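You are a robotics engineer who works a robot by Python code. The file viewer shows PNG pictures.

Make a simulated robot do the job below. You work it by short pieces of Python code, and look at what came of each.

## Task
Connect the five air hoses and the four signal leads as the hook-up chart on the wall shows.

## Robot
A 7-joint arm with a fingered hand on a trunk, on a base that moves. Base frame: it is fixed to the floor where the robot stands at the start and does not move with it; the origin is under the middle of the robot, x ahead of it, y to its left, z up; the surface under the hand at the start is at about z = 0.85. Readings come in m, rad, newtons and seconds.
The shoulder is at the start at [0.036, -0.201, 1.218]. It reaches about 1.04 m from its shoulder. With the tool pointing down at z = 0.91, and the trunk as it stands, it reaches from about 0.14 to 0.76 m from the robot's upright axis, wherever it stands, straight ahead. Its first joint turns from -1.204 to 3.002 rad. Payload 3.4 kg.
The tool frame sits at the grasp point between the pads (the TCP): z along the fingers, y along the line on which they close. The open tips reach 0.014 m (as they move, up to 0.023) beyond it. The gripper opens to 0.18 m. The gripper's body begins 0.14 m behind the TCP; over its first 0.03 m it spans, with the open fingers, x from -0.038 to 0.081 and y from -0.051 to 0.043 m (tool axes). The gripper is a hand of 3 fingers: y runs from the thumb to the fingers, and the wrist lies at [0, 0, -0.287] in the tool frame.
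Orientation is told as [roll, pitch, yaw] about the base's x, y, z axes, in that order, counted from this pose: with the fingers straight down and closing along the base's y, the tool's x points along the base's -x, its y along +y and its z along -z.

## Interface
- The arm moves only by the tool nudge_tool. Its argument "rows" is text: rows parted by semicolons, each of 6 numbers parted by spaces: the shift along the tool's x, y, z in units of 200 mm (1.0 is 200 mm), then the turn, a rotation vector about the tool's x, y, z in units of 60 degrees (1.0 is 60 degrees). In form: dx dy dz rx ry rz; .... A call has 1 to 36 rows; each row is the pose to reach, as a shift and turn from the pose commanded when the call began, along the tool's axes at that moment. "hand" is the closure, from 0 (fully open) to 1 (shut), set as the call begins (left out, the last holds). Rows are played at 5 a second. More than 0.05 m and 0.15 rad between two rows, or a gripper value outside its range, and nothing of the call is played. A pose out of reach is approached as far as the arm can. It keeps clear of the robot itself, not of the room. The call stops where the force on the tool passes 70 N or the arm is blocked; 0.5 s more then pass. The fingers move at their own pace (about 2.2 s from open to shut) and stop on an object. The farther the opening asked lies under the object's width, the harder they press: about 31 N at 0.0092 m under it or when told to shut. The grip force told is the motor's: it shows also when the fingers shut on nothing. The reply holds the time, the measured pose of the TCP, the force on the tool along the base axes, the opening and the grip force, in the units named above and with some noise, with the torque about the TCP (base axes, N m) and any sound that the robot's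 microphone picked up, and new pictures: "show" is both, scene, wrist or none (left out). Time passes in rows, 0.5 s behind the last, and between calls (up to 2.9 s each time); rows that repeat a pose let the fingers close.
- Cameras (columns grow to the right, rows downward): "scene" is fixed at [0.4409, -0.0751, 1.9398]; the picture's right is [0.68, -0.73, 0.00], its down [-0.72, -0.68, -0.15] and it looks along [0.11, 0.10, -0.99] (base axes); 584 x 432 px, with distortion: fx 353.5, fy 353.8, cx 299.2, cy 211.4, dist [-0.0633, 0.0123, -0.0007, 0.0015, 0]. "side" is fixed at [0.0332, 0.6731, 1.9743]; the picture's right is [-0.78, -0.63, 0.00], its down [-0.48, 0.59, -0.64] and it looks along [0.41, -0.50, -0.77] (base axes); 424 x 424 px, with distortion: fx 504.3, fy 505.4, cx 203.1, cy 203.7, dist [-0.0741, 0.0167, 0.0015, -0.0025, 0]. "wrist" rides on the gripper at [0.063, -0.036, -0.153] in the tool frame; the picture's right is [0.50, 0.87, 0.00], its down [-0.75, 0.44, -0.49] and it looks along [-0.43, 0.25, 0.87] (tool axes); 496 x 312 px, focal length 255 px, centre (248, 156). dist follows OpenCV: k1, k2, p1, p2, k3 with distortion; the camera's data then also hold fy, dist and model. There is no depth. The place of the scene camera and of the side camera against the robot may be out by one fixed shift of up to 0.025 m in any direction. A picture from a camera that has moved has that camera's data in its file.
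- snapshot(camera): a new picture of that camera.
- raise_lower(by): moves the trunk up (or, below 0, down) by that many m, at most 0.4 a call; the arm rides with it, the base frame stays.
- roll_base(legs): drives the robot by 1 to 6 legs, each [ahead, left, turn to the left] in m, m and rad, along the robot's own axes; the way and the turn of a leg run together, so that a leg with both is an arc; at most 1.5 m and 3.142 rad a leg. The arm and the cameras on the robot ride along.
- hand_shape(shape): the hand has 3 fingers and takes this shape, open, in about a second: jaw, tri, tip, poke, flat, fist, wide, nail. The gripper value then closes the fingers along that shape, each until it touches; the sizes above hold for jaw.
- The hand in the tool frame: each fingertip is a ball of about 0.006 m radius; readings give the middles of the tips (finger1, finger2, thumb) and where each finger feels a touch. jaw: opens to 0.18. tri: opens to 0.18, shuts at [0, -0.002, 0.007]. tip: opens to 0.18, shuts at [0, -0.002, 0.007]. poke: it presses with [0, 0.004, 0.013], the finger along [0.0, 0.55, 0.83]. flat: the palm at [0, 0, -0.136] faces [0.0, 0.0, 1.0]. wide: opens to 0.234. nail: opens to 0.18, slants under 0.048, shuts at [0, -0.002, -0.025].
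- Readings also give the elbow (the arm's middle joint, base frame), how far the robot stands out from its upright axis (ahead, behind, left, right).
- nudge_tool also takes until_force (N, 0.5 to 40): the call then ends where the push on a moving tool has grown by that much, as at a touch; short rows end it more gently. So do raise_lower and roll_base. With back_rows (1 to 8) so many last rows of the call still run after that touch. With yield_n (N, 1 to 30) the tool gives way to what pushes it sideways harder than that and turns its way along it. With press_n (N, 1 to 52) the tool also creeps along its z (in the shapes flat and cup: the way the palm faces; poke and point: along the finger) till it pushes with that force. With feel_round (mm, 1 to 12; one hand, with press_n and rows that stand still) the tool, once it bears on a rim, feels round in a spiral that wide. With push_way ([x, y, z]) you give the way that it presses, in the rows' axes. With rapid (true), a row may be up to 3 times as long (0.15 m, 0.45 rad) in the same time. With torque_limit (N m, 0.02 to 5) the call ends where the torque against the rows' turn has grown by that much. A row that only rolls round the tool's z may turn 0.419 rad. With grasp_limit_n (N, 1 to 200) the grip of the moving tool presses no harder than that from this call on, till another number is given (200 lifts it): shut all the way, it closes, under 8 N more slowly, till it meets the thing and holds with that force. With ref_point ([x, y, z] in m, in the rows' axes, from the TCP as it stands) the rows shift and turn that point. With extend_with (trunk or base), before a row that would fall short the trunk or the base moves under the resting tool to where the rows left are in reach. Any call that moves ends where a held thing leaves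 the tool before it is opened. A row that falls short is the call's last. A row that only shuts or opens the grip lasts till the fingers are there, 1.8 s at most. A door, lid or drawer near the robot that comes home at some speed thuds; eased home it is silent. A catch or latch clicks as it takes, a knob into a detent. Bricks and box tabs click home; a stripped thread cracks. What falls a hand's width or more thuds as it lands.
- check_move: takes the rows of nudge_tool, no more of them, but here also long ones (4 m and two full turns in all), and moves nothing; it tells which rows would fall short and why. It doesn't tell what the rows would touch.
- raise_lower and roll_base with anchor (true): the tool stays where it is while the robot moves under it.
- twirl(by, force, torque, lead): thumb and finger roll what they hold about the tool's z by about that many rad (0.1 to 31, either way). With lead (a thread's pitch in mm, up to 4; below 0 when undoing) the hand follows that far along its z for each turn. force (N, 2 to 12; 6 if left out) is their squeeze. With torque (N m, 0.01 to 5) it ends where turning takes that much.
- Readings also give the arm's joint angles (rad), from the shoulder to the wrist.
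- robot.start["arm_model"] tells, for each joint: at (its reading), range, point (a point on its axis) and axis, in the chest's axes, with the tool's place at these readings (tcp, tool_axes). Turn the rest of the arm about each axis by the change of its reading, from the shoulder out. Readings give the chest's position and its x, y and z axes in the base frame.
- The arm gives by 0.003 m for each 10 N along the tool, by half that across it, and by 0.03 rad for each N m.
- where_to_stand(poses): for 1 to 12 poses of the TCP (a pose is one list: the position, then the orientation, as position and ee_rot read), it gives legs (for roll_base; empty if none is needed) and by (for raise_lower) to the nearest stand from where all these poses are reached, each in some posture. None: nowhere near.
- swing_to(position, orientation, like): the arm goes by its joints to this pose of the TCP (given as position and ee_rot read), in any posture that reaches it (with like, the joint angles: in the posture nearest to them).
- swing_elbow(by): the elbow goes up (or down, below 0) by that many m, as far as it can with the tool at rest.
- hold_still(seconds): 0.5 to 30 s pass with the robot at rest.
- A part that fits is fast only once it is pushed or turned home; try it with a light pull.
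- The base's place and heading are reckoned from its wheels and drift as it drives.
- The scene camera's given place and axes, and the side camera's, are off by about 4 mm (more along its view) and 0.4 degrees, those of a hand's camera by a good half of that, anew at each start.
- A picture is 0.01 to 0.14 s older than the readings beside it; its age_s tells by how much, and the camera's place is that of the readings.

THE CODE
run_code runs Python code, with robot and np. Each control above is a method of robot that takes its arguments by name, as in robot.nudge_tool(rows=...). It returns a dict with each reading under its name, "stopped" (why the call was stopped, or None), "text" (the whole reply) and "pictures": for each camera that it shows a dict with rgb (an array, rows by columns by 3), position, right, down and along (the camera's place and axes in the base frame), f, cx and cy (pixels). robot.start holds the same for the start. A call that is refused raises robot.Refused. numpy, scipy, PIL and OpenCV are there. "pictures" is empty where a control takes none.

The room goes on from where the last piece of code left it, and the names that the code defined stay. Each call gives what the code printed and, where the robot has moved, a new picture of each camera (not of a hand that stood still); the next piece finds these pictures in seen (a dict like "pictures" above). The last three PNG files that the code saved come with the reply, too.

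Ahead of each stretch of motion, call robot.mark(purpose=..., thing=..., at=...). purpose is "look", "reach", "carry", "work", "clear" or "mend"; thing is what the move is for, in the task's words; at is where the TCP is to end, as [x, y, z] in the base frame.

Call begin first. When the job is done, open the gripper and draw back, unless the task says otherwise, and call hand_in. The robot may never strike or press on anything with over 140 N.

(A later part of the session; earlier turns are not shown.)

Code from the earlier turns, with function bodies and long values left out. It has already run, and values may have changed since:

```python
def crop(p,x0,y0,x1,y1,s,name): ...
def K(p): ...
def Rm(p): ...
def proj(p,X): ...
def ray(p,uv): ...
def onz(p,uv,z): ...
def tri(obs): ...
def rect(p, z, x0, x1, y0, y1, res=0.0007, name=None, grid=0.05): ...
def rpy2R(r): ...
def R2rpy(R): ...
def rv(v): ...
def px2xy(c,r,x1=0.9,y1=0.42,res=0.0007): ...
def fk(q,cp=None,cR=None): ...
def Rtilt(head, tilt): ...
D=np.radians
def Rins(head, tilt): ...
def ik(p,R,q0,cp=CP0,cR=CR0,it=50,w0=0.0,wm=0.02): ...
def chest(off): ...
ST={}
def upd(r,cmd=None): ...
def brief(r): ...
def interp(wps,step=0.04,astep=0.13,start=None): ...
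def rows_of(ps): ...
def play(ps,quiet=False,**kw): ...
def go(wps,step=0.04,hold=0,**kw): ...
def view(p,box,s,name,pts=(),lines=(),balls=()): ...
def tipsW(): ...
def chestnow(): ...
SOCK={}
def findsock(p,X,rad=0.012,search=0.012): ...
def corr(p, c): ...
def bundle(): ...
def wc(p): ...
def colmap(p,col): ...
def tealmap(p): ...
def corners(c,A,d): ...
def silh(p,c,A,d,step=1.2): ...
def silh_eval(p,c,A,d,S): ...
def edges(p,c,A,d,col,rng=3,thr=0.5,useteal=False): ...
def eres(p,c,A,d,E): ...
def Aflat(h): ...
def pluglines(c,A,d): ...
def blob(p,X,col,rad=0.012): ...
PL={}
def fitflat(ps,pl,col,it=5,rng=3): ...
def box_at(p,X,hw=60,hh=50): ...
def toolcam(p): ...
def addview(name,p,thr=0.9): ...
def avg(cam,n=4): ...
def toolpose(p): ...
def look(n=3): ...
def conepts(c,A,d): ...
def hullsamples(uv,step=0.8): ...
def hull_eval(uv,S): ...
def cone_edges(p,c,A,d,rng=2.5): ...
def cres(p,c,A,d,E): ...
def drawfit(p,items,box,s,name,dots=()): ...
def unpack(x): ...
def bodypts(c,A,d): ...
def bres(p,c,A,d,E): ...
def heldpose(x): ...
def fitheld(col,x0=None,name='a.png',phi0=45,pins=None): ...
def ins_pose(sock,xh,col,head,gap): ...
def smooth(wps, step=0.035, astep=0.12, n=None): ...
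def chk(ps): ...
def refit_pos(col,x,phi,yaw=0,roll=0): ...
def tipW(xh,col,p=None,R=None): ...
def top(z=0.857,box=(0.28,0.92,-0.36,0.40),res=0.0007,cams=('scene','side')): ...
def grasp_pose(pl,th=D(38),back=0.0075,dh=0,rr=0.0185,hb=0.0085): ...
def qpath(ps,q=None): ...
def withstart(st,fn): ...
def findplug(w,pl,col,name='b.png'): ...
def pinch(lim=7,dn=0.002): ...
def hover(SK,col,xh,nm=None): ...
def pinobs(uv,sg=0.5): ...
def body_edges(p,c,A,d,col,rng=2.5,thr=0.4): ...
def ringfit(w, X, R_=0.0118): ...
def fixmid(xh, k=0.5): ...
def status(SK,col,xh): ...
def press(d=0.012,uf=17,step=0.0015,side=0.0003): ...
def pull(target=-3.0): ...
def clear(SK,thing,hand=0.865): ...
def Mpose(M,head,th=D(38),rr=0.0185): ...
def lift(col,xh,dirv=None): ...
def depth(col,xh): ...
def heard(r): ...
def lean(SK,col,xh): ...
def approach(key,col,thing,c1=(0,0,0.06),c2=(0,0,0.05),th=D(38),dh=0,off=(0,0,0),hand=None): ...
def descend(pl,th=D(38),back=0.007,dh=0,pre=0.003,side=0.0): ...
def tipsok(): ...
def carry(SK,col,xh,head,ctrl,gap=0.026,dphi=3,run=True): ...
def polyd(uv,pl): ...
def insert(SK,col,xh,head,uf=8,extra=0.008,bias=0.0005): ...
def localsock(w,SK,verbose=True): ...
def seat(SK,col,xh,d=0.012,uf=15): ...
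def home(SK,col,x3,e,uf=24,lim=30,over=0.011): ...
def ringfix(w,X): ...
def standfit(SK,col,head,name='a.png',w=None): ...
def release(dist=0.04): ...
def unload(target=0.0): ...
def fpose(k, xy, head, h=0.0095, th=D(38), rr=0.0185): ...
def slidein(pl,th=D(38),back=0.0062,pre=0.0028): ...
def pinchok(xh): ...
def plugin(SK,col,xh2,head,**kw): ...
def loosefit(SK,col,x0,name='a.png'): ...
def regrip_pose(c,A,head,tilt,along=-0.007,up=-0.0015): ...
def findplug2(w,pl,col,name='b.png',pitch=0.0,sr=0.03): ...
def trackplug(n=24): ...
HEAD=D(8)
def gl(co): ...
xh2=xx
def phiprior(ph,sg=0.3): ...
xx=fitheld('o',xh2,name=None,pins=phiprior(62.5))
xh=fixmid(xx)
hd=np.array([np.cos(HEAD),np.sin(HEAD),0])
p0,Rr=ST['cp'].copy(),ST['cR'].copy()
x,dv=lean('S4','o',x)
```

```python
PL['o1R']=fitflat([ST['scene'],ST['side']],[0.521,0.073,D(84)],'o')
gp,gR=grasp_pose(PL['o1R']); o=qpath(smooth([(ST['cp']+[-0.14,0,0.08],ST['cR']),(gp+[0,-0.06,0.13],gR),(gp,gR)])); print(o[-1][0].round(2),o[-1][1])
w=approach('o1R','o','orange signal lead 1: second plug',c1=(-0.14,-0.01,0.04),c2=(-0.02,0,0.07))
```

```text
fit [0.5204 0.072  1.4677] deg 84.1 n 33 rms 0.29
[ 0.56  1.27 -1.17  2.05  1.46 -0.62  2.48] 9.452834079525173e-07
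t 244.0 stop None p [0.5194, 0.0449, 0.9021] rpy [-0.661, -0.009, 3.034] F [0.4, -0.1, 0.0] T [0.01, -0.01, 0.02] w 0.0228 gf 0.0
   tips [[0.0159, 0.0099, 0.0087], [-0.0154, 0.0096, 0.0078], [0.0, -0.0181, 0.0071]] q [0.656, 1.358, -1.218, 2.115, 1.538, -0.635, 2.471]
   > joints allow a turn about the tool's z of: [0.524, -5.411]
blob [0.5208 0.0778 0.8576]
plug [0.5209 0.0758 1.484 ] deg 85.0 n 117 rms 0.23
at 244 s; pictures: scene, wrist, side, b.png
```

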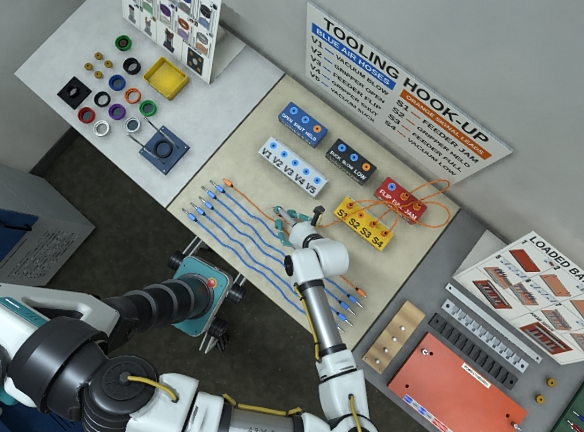

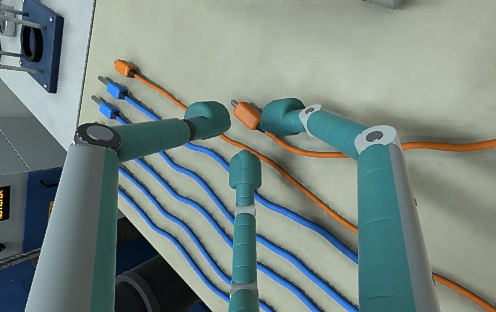

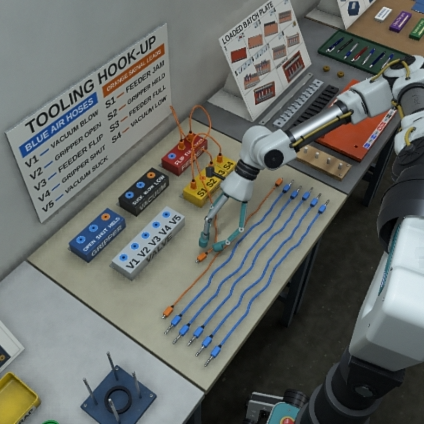

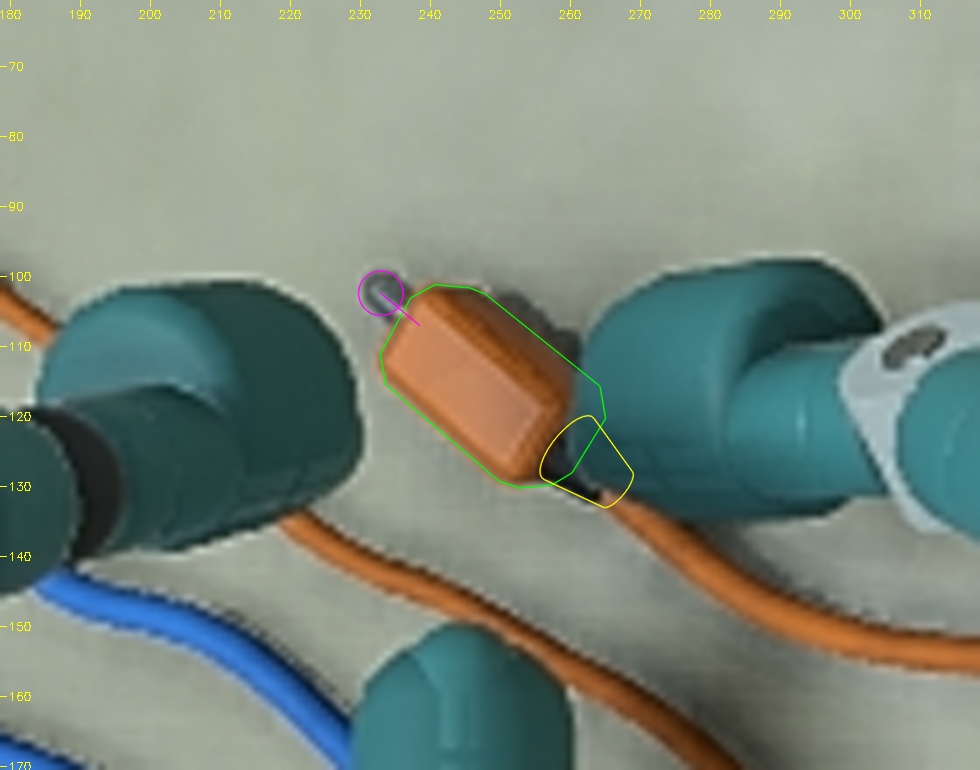

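```python
w=descend(PL['o1R'])
if tipsok():
    w=pinch(); xh0=fitheld('o',phi0=40); IM0=ST['W']['rgb'].copy()
    if pinchok(xh0):
        robot.mark(purpose='carry',thing='orange signal lead 1: second plug to VACUUM LOW',at=ins_pose(SOCK['LOW'],xh0,'o',D(5),0.026)[0].tolist())
        xh=lift('o',xh0)
```

```text
t 246.3 stop None p [0.5196, 0.0715, 0.8677] rpy [-0.663, 0.008, 3.052] F [-0.2, -0.3, 3.5] T [-0.01, 0.02, -0.02] w 0.0236 gf 0.0
   tips [[0.0148, 0.0077, 0.0063], [-0.0163, 0.0067, 0.007], [0.0, -0.0181, 0.0071]] q [0.625, 1.262, -1.244, 2.063, 1.419, -0.607, 2.517]
   > touch: [[0.0134, 0.0113, 0.0134], [-0.0142, 0.0099, 0.0135], -]
   > joints allow a turn about the tool's z of: [0.524, -5.411]
TCP err [-0.8  1.9 -1.6] tips h [8.5, 8.4, 23.6]
t 247.4 stop None p [0.5204, 0.0713, 0.8657] rpy [-0.664, 0.008, 3.052] F [-0.2, 0.7, 5.1] T [0.09, -0.02, -0.03] w 0.0147 gf 6.6
   tips [[0.0105, 0.0041, 0.0067], [-0.0119, 0.0039, 0.006], [-0.0004, -0.0118, 0.0065]] q [0.621, 1.258, -1.244, 2.056, 1.422, -0.604, 2.508]
   > mean force: [-0.26, -0.74, 6.02]
   > touch: [[0.007, 0.004, 0.0074], [-0.0074, 0.0038, 0.0055], [0.0007, -0.0095, 0.0098]]
   > joints allow a turn about the tool's z of: [0.524, -5.411]
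tips h [7.6, 8.2, 17.5]
held: phi 40.0 yaw -1.0 roll -0.7 sd [0.9 0.4 1. ] tips in plug frame mm [[-3.6, -11.2, 1.5], [-4.3, 11.2, 2.4], [8.3, -0.2, 12.0]] n 69 24 rms 0.43
t 250.4 stop None p [0.5182, 0.0513, 0.9127] rpy [-0.661, 0.005, 3.059] F [-0.3, -0.5, -0.2] T [-0.01, -0.01, -0.03] w 0.0132 gf 18.8
   tips [[0.0099, 0.0041, 0.0058], [-0.011, 0.0041, 0.0074], [0.0002, -0.0092, 0.0055]] q [0.656, 1.36, -1.196, 2.138, 1.529, -0.656, 2.473]
   > touch: [[0.0072, 0.0043, 0.0053], [-0.0077, 0.0048, 0.0056], [-0.0007, -0.0077, 0.0107]]
   > joints allow a turn about the tool's z of: [0.524, -5.411]
held: phi 42.2 yaw 1.7 roll 0.5 sd [0.9 0.5 1. ] tips in plug frame mm [[-2.5, -10.5, 1.3], [-0.8, 10.4, -0.1], [7.4, -1.0, 10.4]] n 57 46 rms 0.48
at 250 s; pictures: scene, wrist, side, a.png, c.png
```

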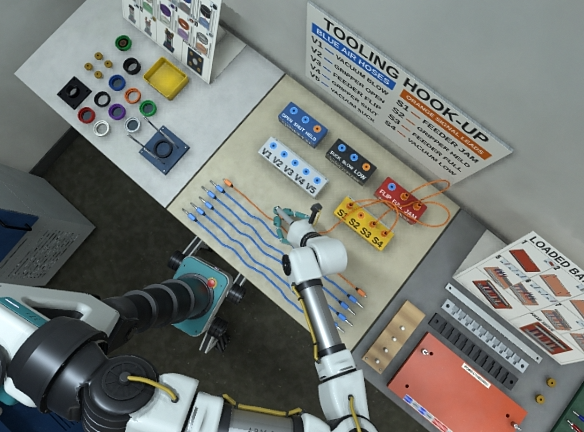

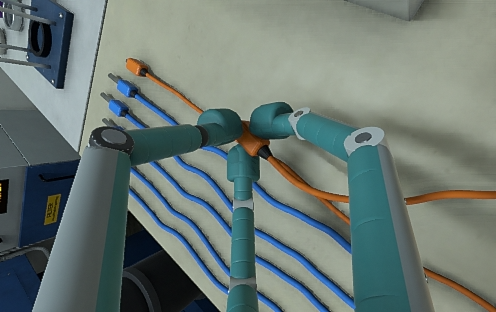

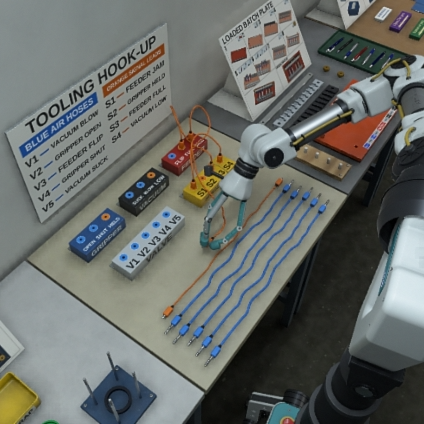

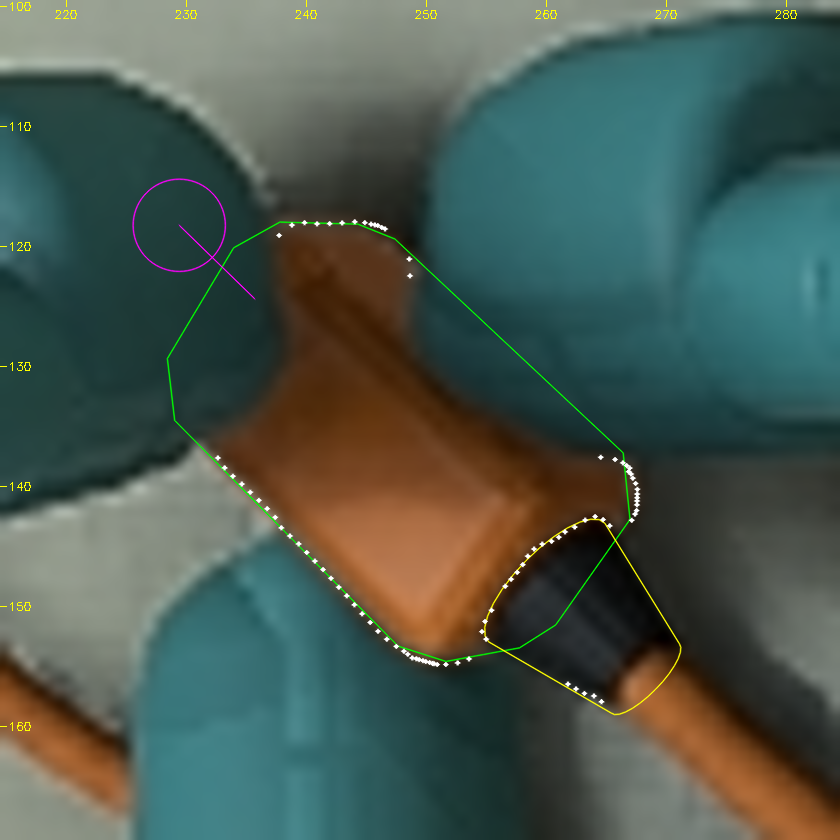

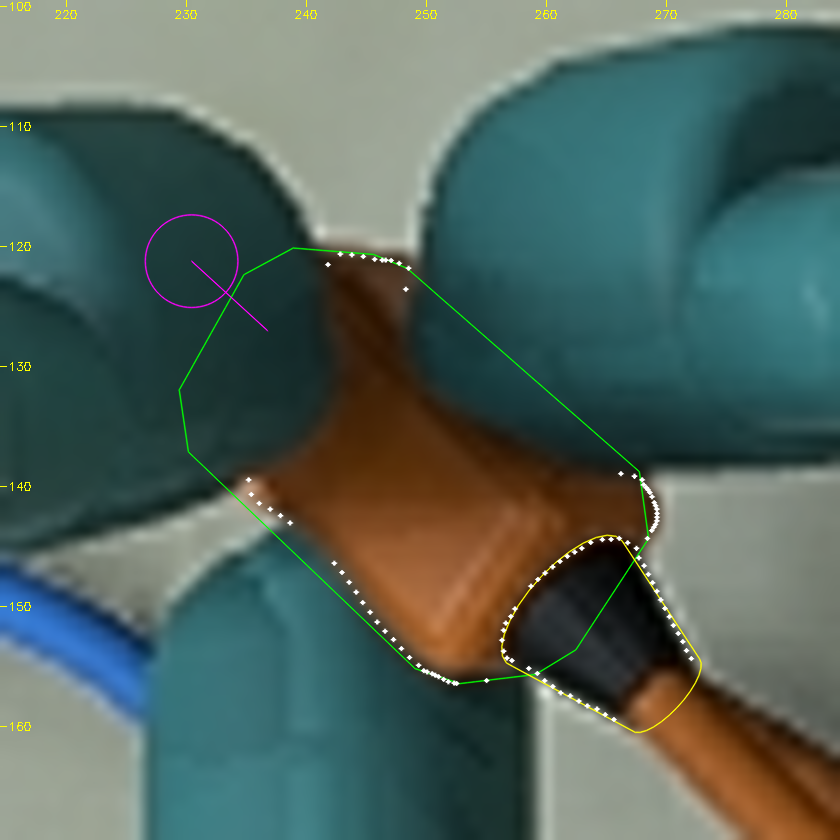

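```python
robot.mark(purpose='mend',thing='orange signal lead 1: grip the second plug farther back',at=[0.524,0.056,0.867])
Rr=ST['cR'].copy()
r=go([((0.523,0.060,0.876),Rr,0.015),((0.523,0.061,0.8675),Rr,0.004)],quiet=True); print(r['force'])
a=np.array([np.cos(D(85)),np.sin(D(85)),0]); p0=ST['cp'].copy()
r=play([(p0,Rr),(p0,Rr),(p0-a*0.003,Rr),(p0-a*0.006,Rr)],hand=0.865,grasp_limit_n=12)
w=look(); x,c,A=findplug2(w,[0.5235,0.0625,D(85)],'o',sr=0.02)
print('tips in plug frame',((np.array(tipsW())-c)@A*1e3).round(1))
```

```text
[-0.6, -0.9, 2.0]
t 254.0 stop None p [0.5221, 0.0553, 0.8657] rpy [-0.663, 0.005, 3.059] F [-0.1, 0.7, 1.8] T [0.03, -0.02, 0.01] w 0.0243 gf 0.1
   tips [[0.0167, 0.0071, 0.0058], [-0.016, 0.0074, 0.0051], [-0.0006, -0.0135, 0.0062]] q [0.609, 1.283, -1.218, 2.042, 1.496, -0.614, 2.431]
   > touch: [[0.0132, 0.0105, 0.0143], [-0.0137, 0.0111, 0.0139], -]
   > joints allow a turn about the tool's z of: [0.524, -5.411]
plug [0.5216 0.0652 0.8578] deg [80.6  1.3 -0.1] n 111 rms 0.3
tips in plug frame [[-11.1 -18.5   2.2]
 [-14.4  14.1   2.3]
 [  3.7   0.2  14.8]]
at 254 s; pictures: scene, wrist, side, b.png
```

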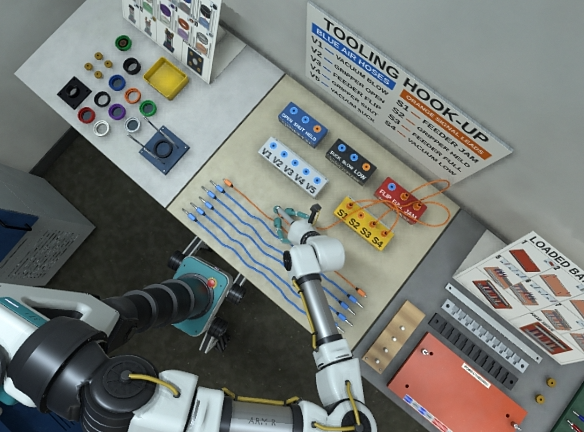

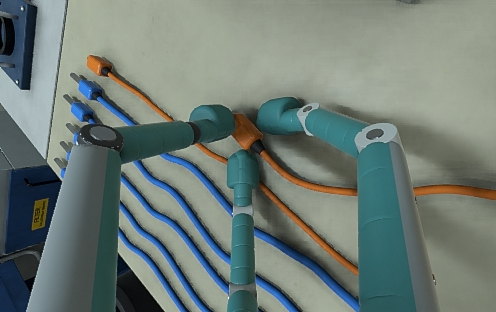

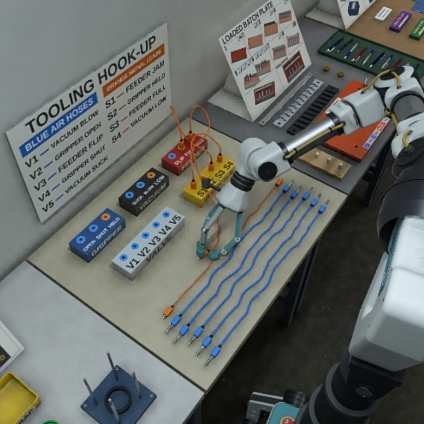

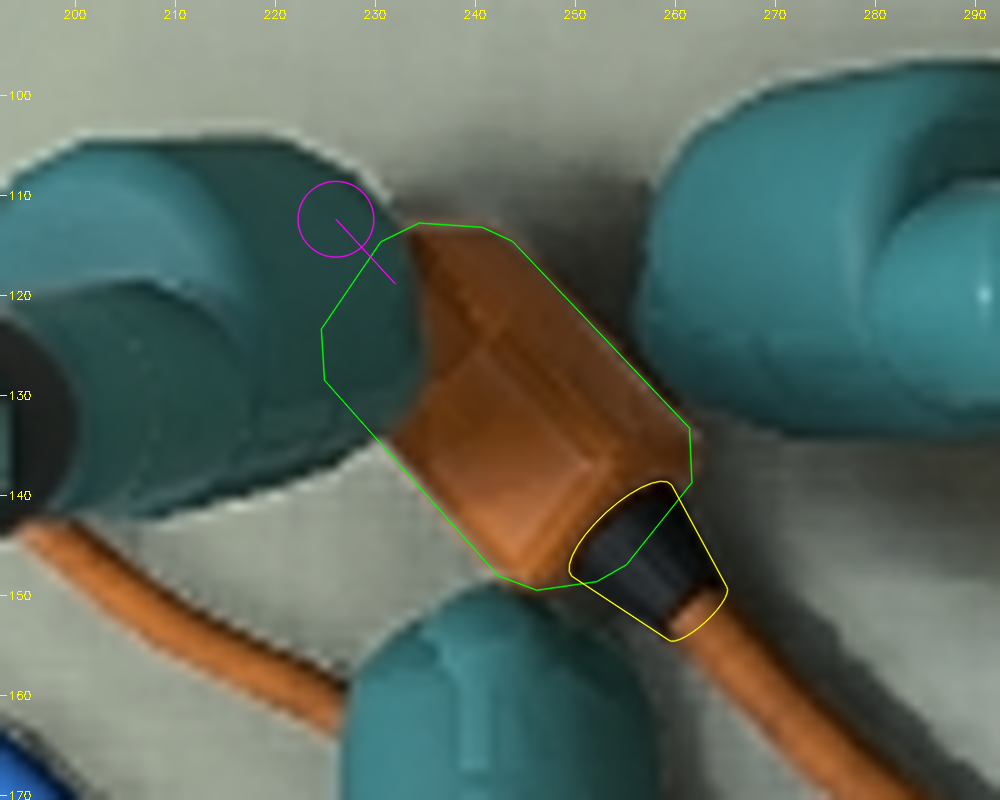

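```python
pl=np.r_[c[:2],x[2]]; gp,gR=grasp_pose(pl,D(38),0.0088); print(((gp-ST['p'])*1e3).round(1))
r=go([(gp+[0,0,0.001],gR,0.006),(gp-[0,0,0.002],gR,0.003)],quiet=True); w=look()
x,c,A=findplug2(w,pl,'o',sr=0.02); T=(np.array(tipsW())-c)@A; print('tips in plug frame',(T*1e3).round(1))
if -0.0112<T[:2,0].mean()<-0.007 and abs(T[:2,1].mean())<0.002:
    w=pinch(); xh0=fitheld('o',phi0=40); print(pinchok(xh0))
```

```text
[-1.4  2.3  1.2]
plug [0.5227 0.0651 0.8583] deg [81.4  3.9 -0.1] n 107 rms 0.21
tips in plug frame [[-10.6 -13.9  -0.2]
 [-11.   15.3  -0.3]
 [  5.    0.9  13.5]]
t 256.4 stop None p [0.5219, 0.0583, 0.8658] rpy [-0.671, -0.002, 2.971] F [-0.5, -1.3, 6.5] T [0.1, -0.02, 0.05] w 0.015 gf 6.8
   tips [[0.0106, 0.0046, 0.007], [-0.0122, 0.0045, 0.007], [-0.0007, -0.0111, 0.0071]] q [0.572, 1.295, -1.227, 2.075, 1.375, -0.546, 2.597]
   > mean force: [0.01, -0.92, 6.23]
   > touch: [[0.0059, 0.0045, 0.0069], [-0.0076, 0.0043, 0.0066], [0.0002, -0.0124, 0.0124]]
   > joints allow a turn about the tool's z of: [0.349, -5.585]
tips h [7.6, 7.6, 17.3]
held: phi 42.1 yaw -0.3 roll 0.1 sd [1.  0.4 0.8] tips in plug frame mm [[-8.0, -11.4, 1.7], [-8.0, 11.4, 1.7], [3.7, -0.0, 12.1]] n 46 18 rms 0.34
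True
at 256 s; pictures: scene, wrist, side, b.png, a.png
```

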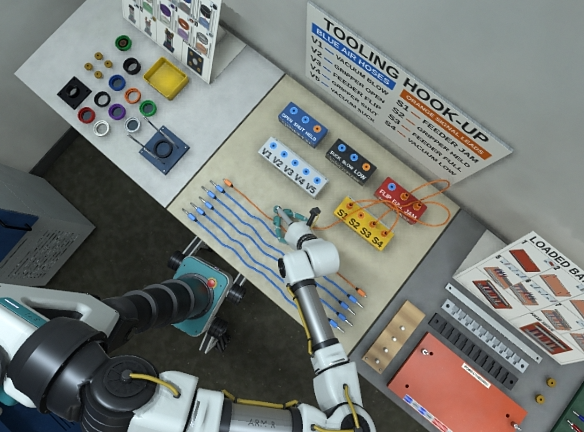

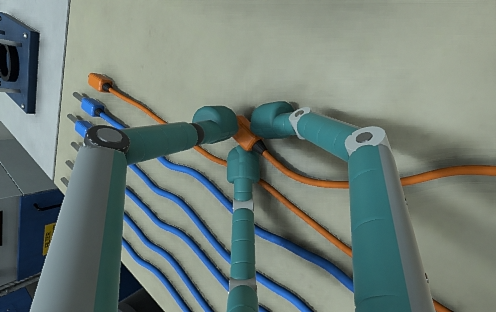

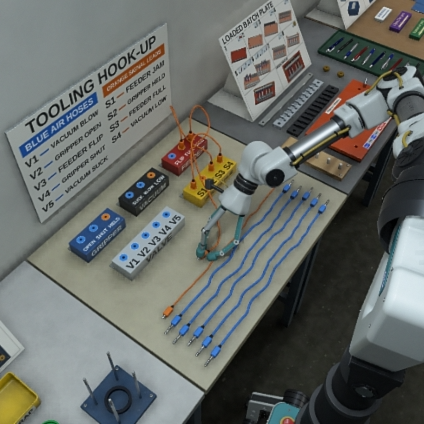

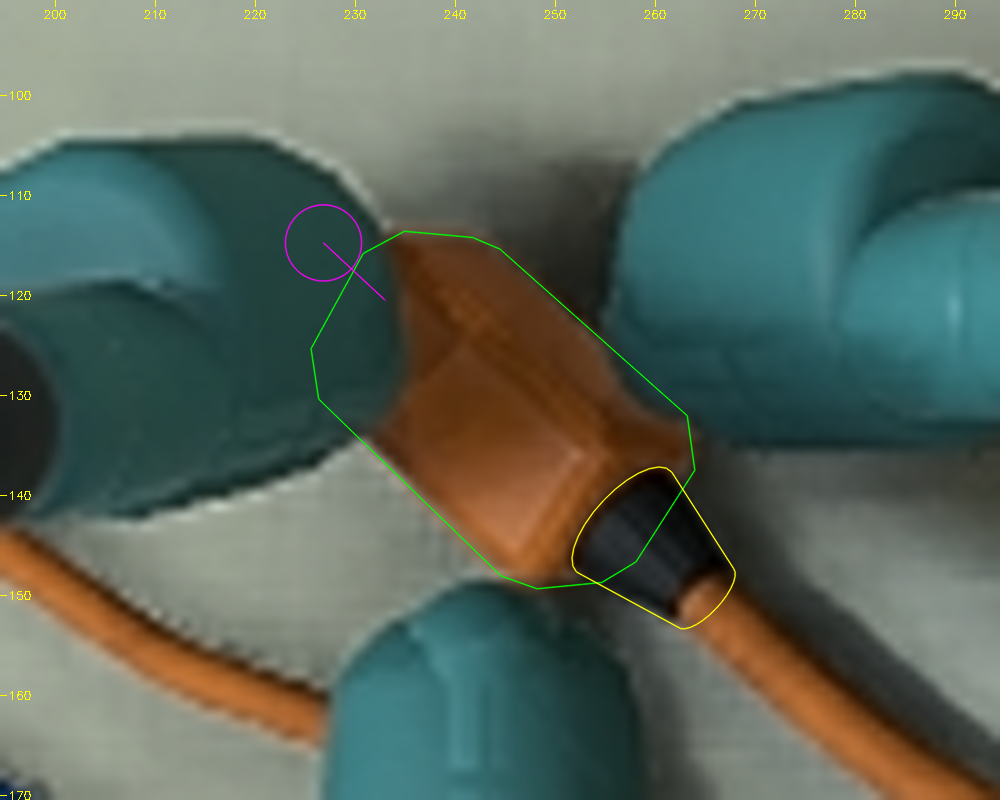

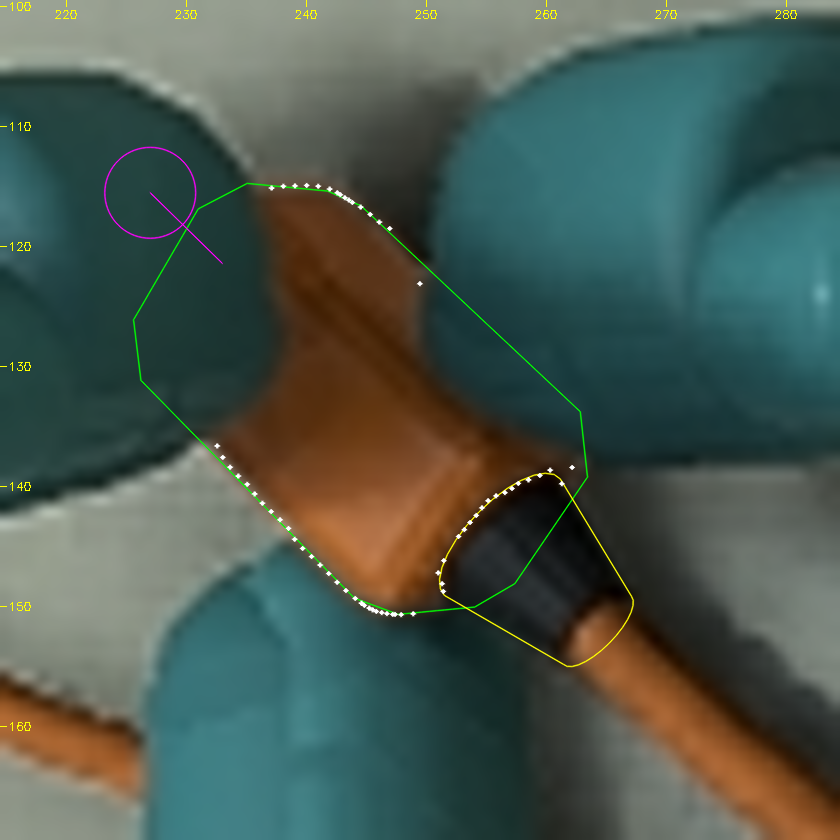

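```python
robot.mark(purpose='carry',thing='orange signal lead 1: second plug to VACUUM LOW',at=ins_pose(SOCK['LOW'],xh0,'o',D(8),0.026)[0].tolist())
xh=lift('o',xh0)
HEAD=D(10)
if xh is not None and np.degrees(xh[3])>46:
    xh2=carry('LOW','o',xh,HEAD,[('s',(0.0,0.03,0.16),0.25),('e',(-0.12,0.05,0.17),0.9),('e',(-0.01,0,0.05),1)],dphi=2)
```

```text
t 259.9 stop None p [0.5178, 0.0388, 0.9146] rpy [-0.665, -0.003, 2.972] F [-0.3, 0.7, 0.1] T [-0.02, 0.02, -0.04] w 0.0133 gf 18.6
   tips [[0.0106, 0.0048, 0.006], [-0.0104, 0.0039, 0.0068], [0.0002, -0.0043, 0.0036]] q [0.606, 1.403, -1.178, 2.166, 1.477, -0.592, 2.571]
   > touch: [[0.005, 0.0054, 0.0055], [-0.008, 0.0053, 0.0066], [-0.0001, -0.0014, 0.0069]]
   > joints allow a turn about the tool's z of: [0.349, -5.411]
held: phi 57.8 yaw 0.5 roll 0.1 sd [2.7 0.5 0.9] tips in plug frame mm [[-6.5, -10.5, 1.5], [-5.2, 10.5, 1.8], [-3.6, -0.1, 10.4]] n 22 31 rms 0.25
t 264.8 stop None p [0.797, -0.0397, 0.9469] rpy [0.533, -0.011, -1.396] F [0.0, 0.5, -0.5] T [0.01, 0.03, 0.04] w 0.0121 gf 18.3
   tips [[0.0102, 0.0037, 0.0059], [-0.0108, 0.0036, 0.0066], [-0.0001, -0.0034, 0.0025]] q [0.951, 1.028, -1.279, 1.686, 0.803, -0.998, 0.89]
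   > touch: [[0.0058, 0.0041, 0.0062], [-0.0077, 0.0041, 0.0063], [0.0007, 0.0005, 0.0063]]
   > joints allow a turn about the tool's z of: [4.014, -4.363]
W24  BLOW:0.98(-0.2,0.2) LOW:0.96(-0.1,0.2) FLIP:0.98(-0.0,0.4)
held: phi 53.5 yaw -0.2 roll 0.1 sd [1.8 0.6 0.9] tips in plug frame mm [[-7.2, -10.5, 3.3], [-6.7, 10.5, 2.9], [-5.8, -0.2, 11.0]] n 24 46 rms 0.22
at 265 s; pictures: scene, wrist, side, c.png, a.png, b.png
```

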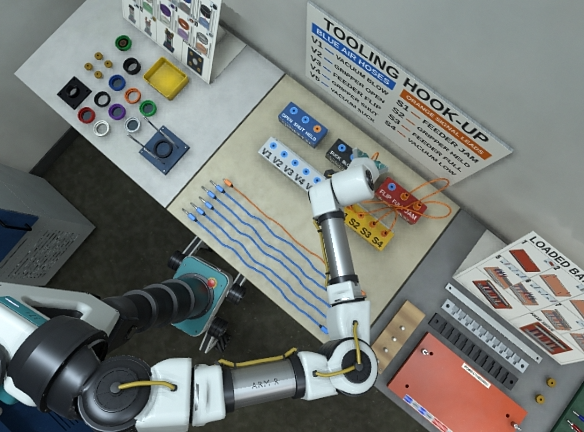

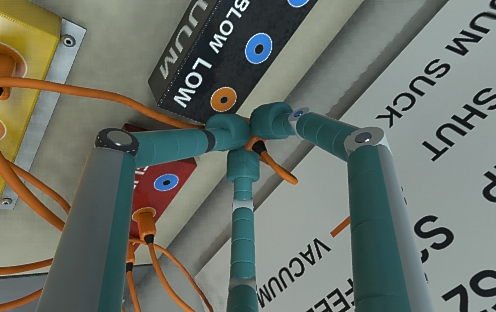

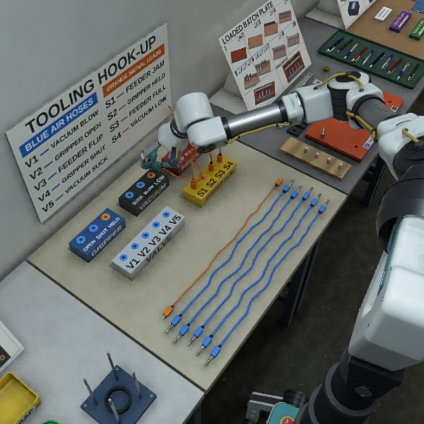

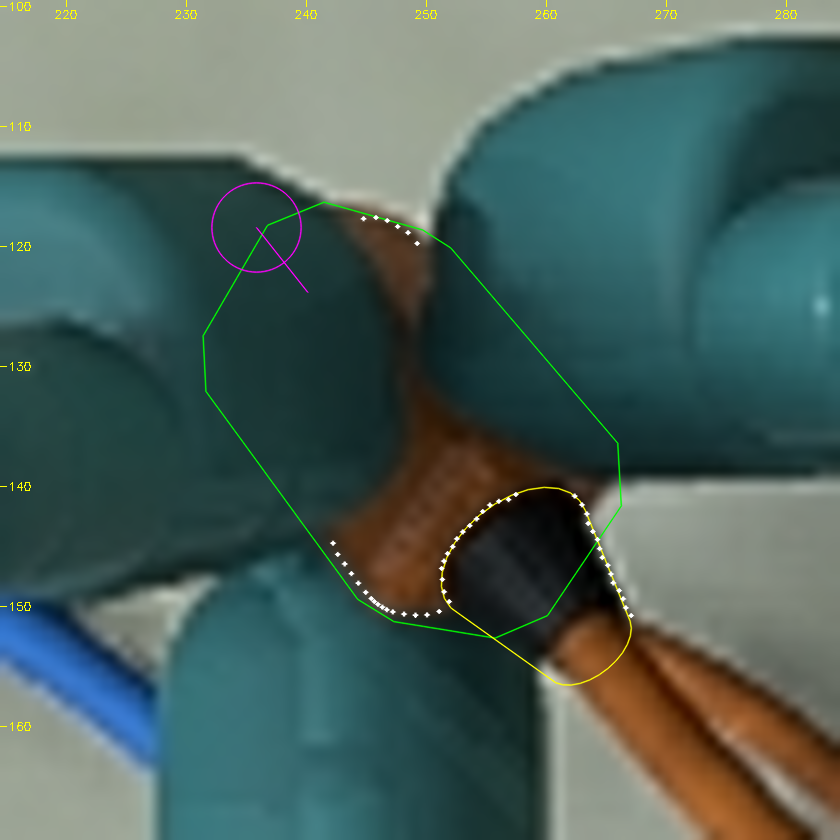

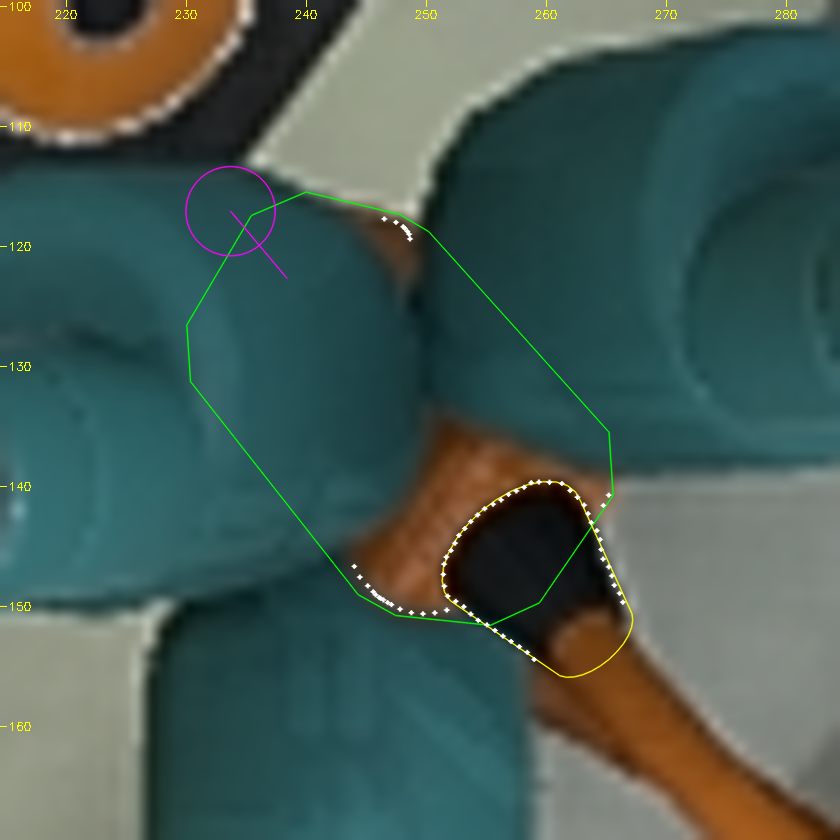

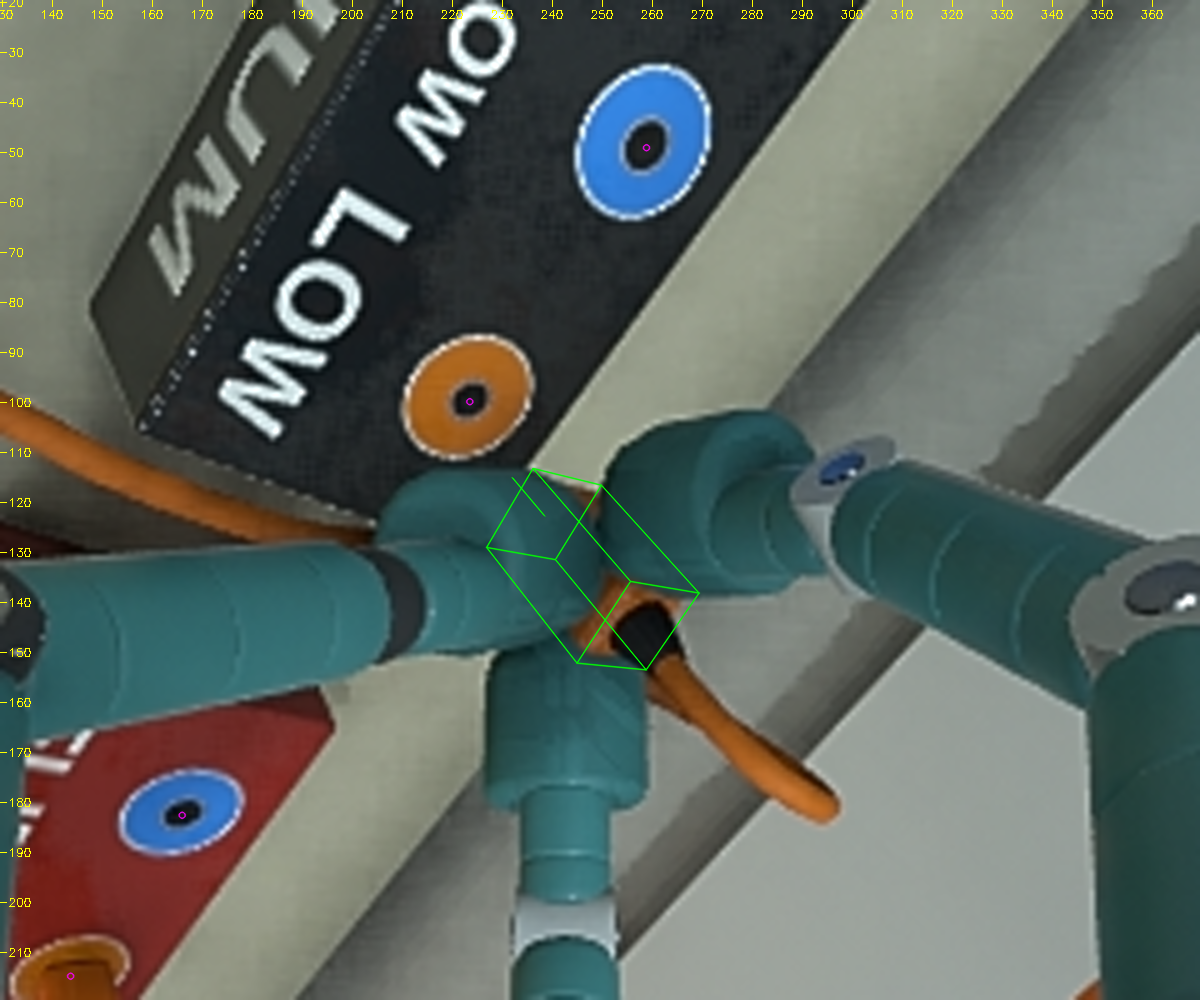

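```python
w=look(2); xx=fitheld('o',xh2,name=None,pins=phiprior(55.5,1.0))
xh=fixmid(xx); r=insert('LOW','o',xh,HEAD,uf=8,bias=0.001)
x,dv=lean('LOW','o',xh)
```

```text
held: phi 55.3 yaw -0.2 roll 0.1 sd [0.9 0.6 0.9] tips in plug frame mm [[-7.3, -10.5, 3.5], [-6.7, 10.5, 3.2], [-6.1, -0.2, 11.3]] n 21 48 rms 0.24
  ring BLOW [ 0.1  0.1 -0.9] 11.1 72
  ring LOW [ 0.3  0.  -1.1] 11.07 72
  ring FLIP [ 0.4 -0.3 -0.9] 11.1 72
tip-S at hover [-1.3 -0.  24.9]
t 267.6 stop stopped in row 10: the force on the tool changed by as much as was asked; the commanded pose now lies on the row's line, as far along as the tool got p [0.7975, -0.0412, 0.9165] rpy [0.605, 0.007, -1.4] F [-1.9, 1.3, 1.9] T [-0.01, 0.04, -0.02] w 0.0127 gf 19.0
   tips [[0.0102, 0.0037, 0.0059], [-0.0108, 0.0036, 0.0066], [-0.0002, -0.0011, 0.003]] q [0.867, 1.031, -1.292, 1.663, 0.665, -0.859, 0.981]
   > touch: [[0.0059, 0.0044, 0.0064], [-0.0075, 0.0045, 0.0058], [-0.0017, -0.0007, 0.007]]
   > joints allow a turn about the tool's z of: [4.538, -4.712]
   > stopped in row 10: the force on the tool changed by as much as was asked; the commanded pose now lies on the row's line, as far along as the tool got
  ring BLOW [-0.2  1.2 -1.2] 11.02 72
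  ring FLIP [-0.9  2.2 -0.4] 11.08 53
held: phi 50.3 yaw -0.8 roll -0.1 sd [1.4 0.8 0.8] tips in plug frame mm [[-6.5, -10.5, 4.1], [-6.2, 10.5, 3.7], [-5.8, -0.1, 9.6]] n 18 48 rms 0.34
rear-S [ 1.6 -0.4 31.6] axis [-0.089  0.007 -0.996] tip-S [-1.6 -0.2 -4.2]
at 268 s; pictures: scene, wrist, side, a.png
```

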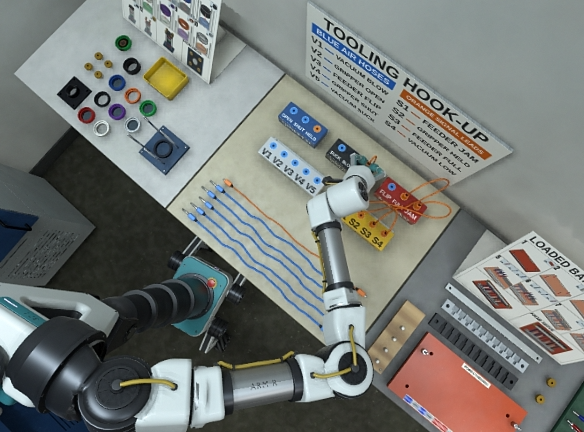

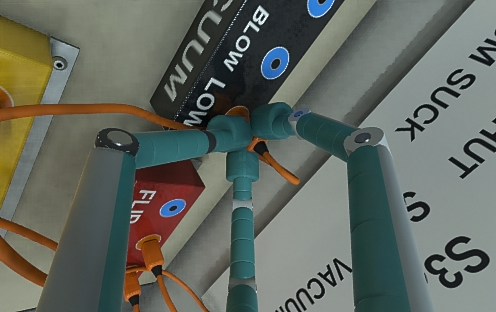

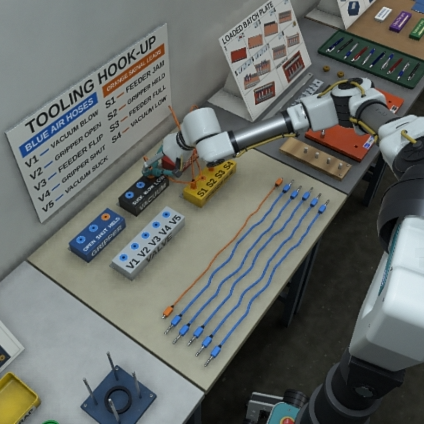

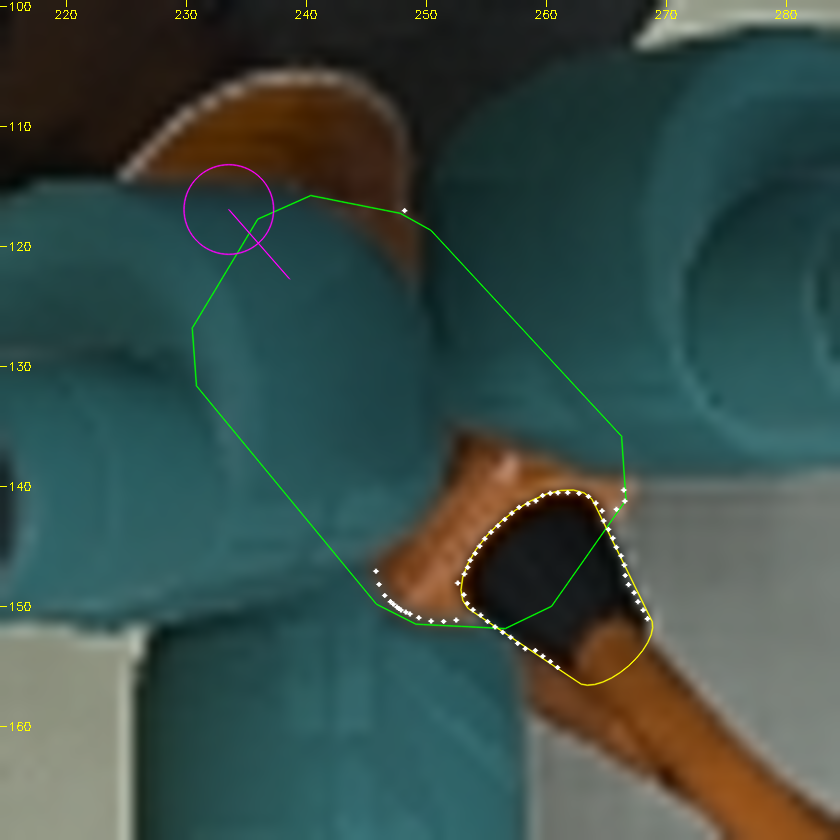

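```python
hd=np.array([np.cos(HEAD),np.sin(HEAD),0]); p0,Rr=ST['cp'].copy(),ST['cR'].copy(); lat=np.array([0,0.0005,0])
r=go([(p0-hd*0.0015+lat-[0,0,0.0015],Rr,0.0025),(p0-hd*0.0022+lat-[0,0,0.006],Rr,0.0025),(p0-hd*0.0028+lat-[0,0,0.016],Rr,0.0021)],until_force=11)
if heard(r):
    x,dv=lean('LOW','o',x)
else:
    p0,Rr=ST['cp'].copy(),ST['cR'].copy()
    r=play([(p0+[0,0,0.001],Rr)]*2,hand=0.875,grasp_limit_n=7); w=look(4); view(w,(190,70,310,190),8,'b.png')
```

```text
t 270.1 stop stopped in row 8: the force on the tool changed by as much as was asked; the commanded pose now lies on the row's line, as far along as the tool got p [0.7938, -0.0389, 0.9105] rpy [0.619, 0.008, -1.394] F [-1.1, 0.3, 3.2] T [-0.03, -0.03, 0.0] w 0.012 gf 19.3
   tips [[0.0102, 0.0037, 0.0059], [-0.0108, 0.0036, 0.0066], [-0.0003, -0.0001, 0.0015]] q [0.841, 1.031, -1.286, 1.663, 0.63, -0.84, 0.998]
   > touch: [[0.0059, 0.0033, 0.0059], [-0.007, 0.0041, 0.006], [-0.0004, 0.002, 0.0056]]
   > joints allow a turn about the tool's z of: [4.712, -4.712]
   > heard: snap
   > stopped in row 8: the force on the tool changed by as much as was asked; the commanded pose now lies on the row's line, as far along as the tool got
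  ring SUCK [-0.4  0.8 -0.5] 11.07 59
  ring BLOW [ 0.4  1.2 -1.1] 11.03 72
  ring FLIP [ 0.4  1.  -0.8] 11.04 66
held: phi 53.1 yaw -0.1 roll 0.0 sd [1.  0.5 0.8] tips in plug frame mm [[-5.3, -10.5, 5.1], [-4.7, 10.5, 4.7], [-6.5, -0.0, 10.8]] n 28 47 rms 0.27
rear-S [-1.   0.4 26.9] axis [-0.028  0.002 -1.   ] tip-S [-2.   0.5 -9.1]
at 270 s; pictures: scene, wrist, side, a.png
```

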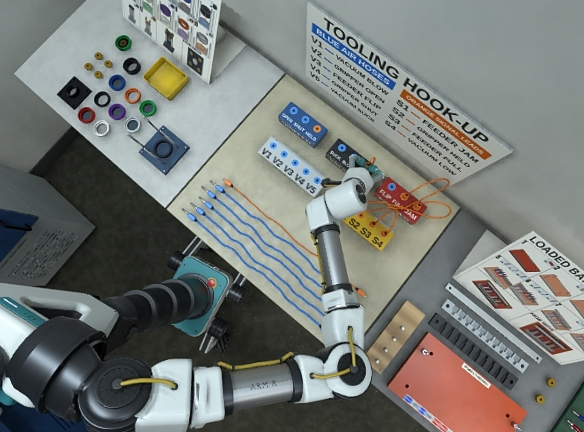

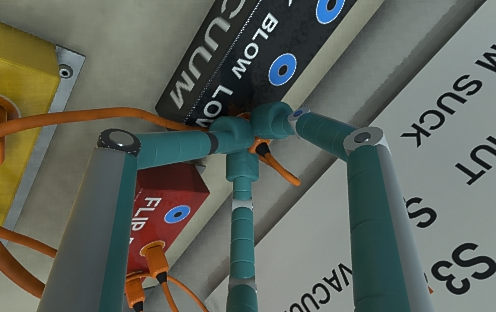

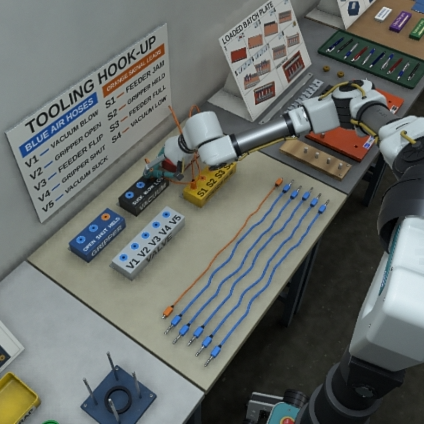

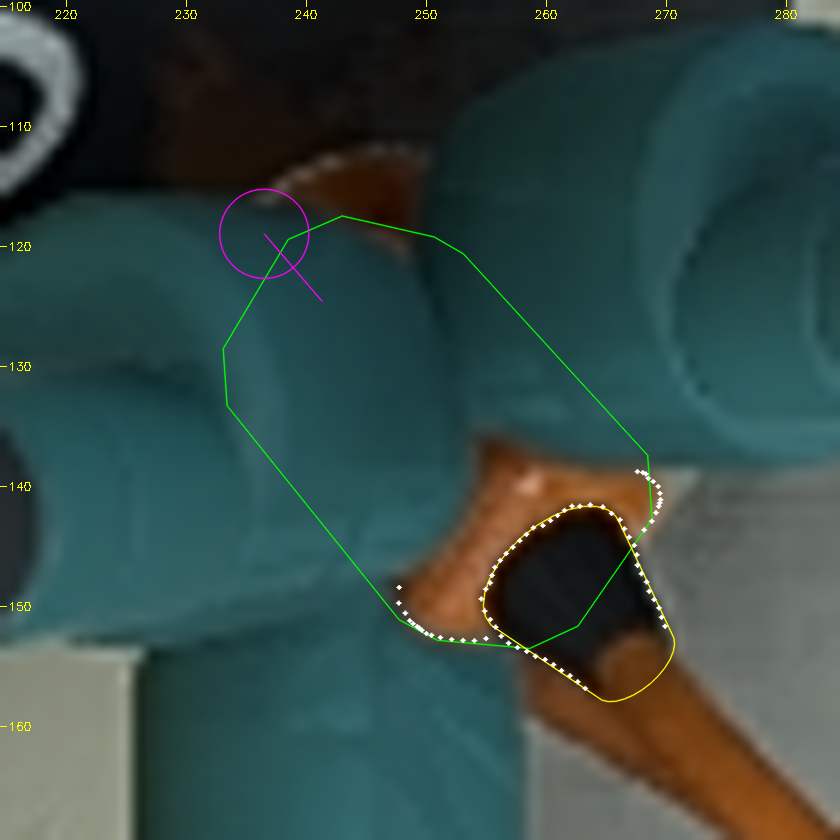

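```python
clear('LOW','orange signal lead 1'); standfit('LOW','o',HEAD)
top()
```

```text
release None [-0.3, -0.8, 0.6] 0.024 []
  own ring shift [ 0.1 -0.2  0. ] 62
LOW gap mm -0.1 [11.  -0.2  0. ]
at 272 s; pictures: scene, wrist, side, a.png, t1.png, t2.png
```

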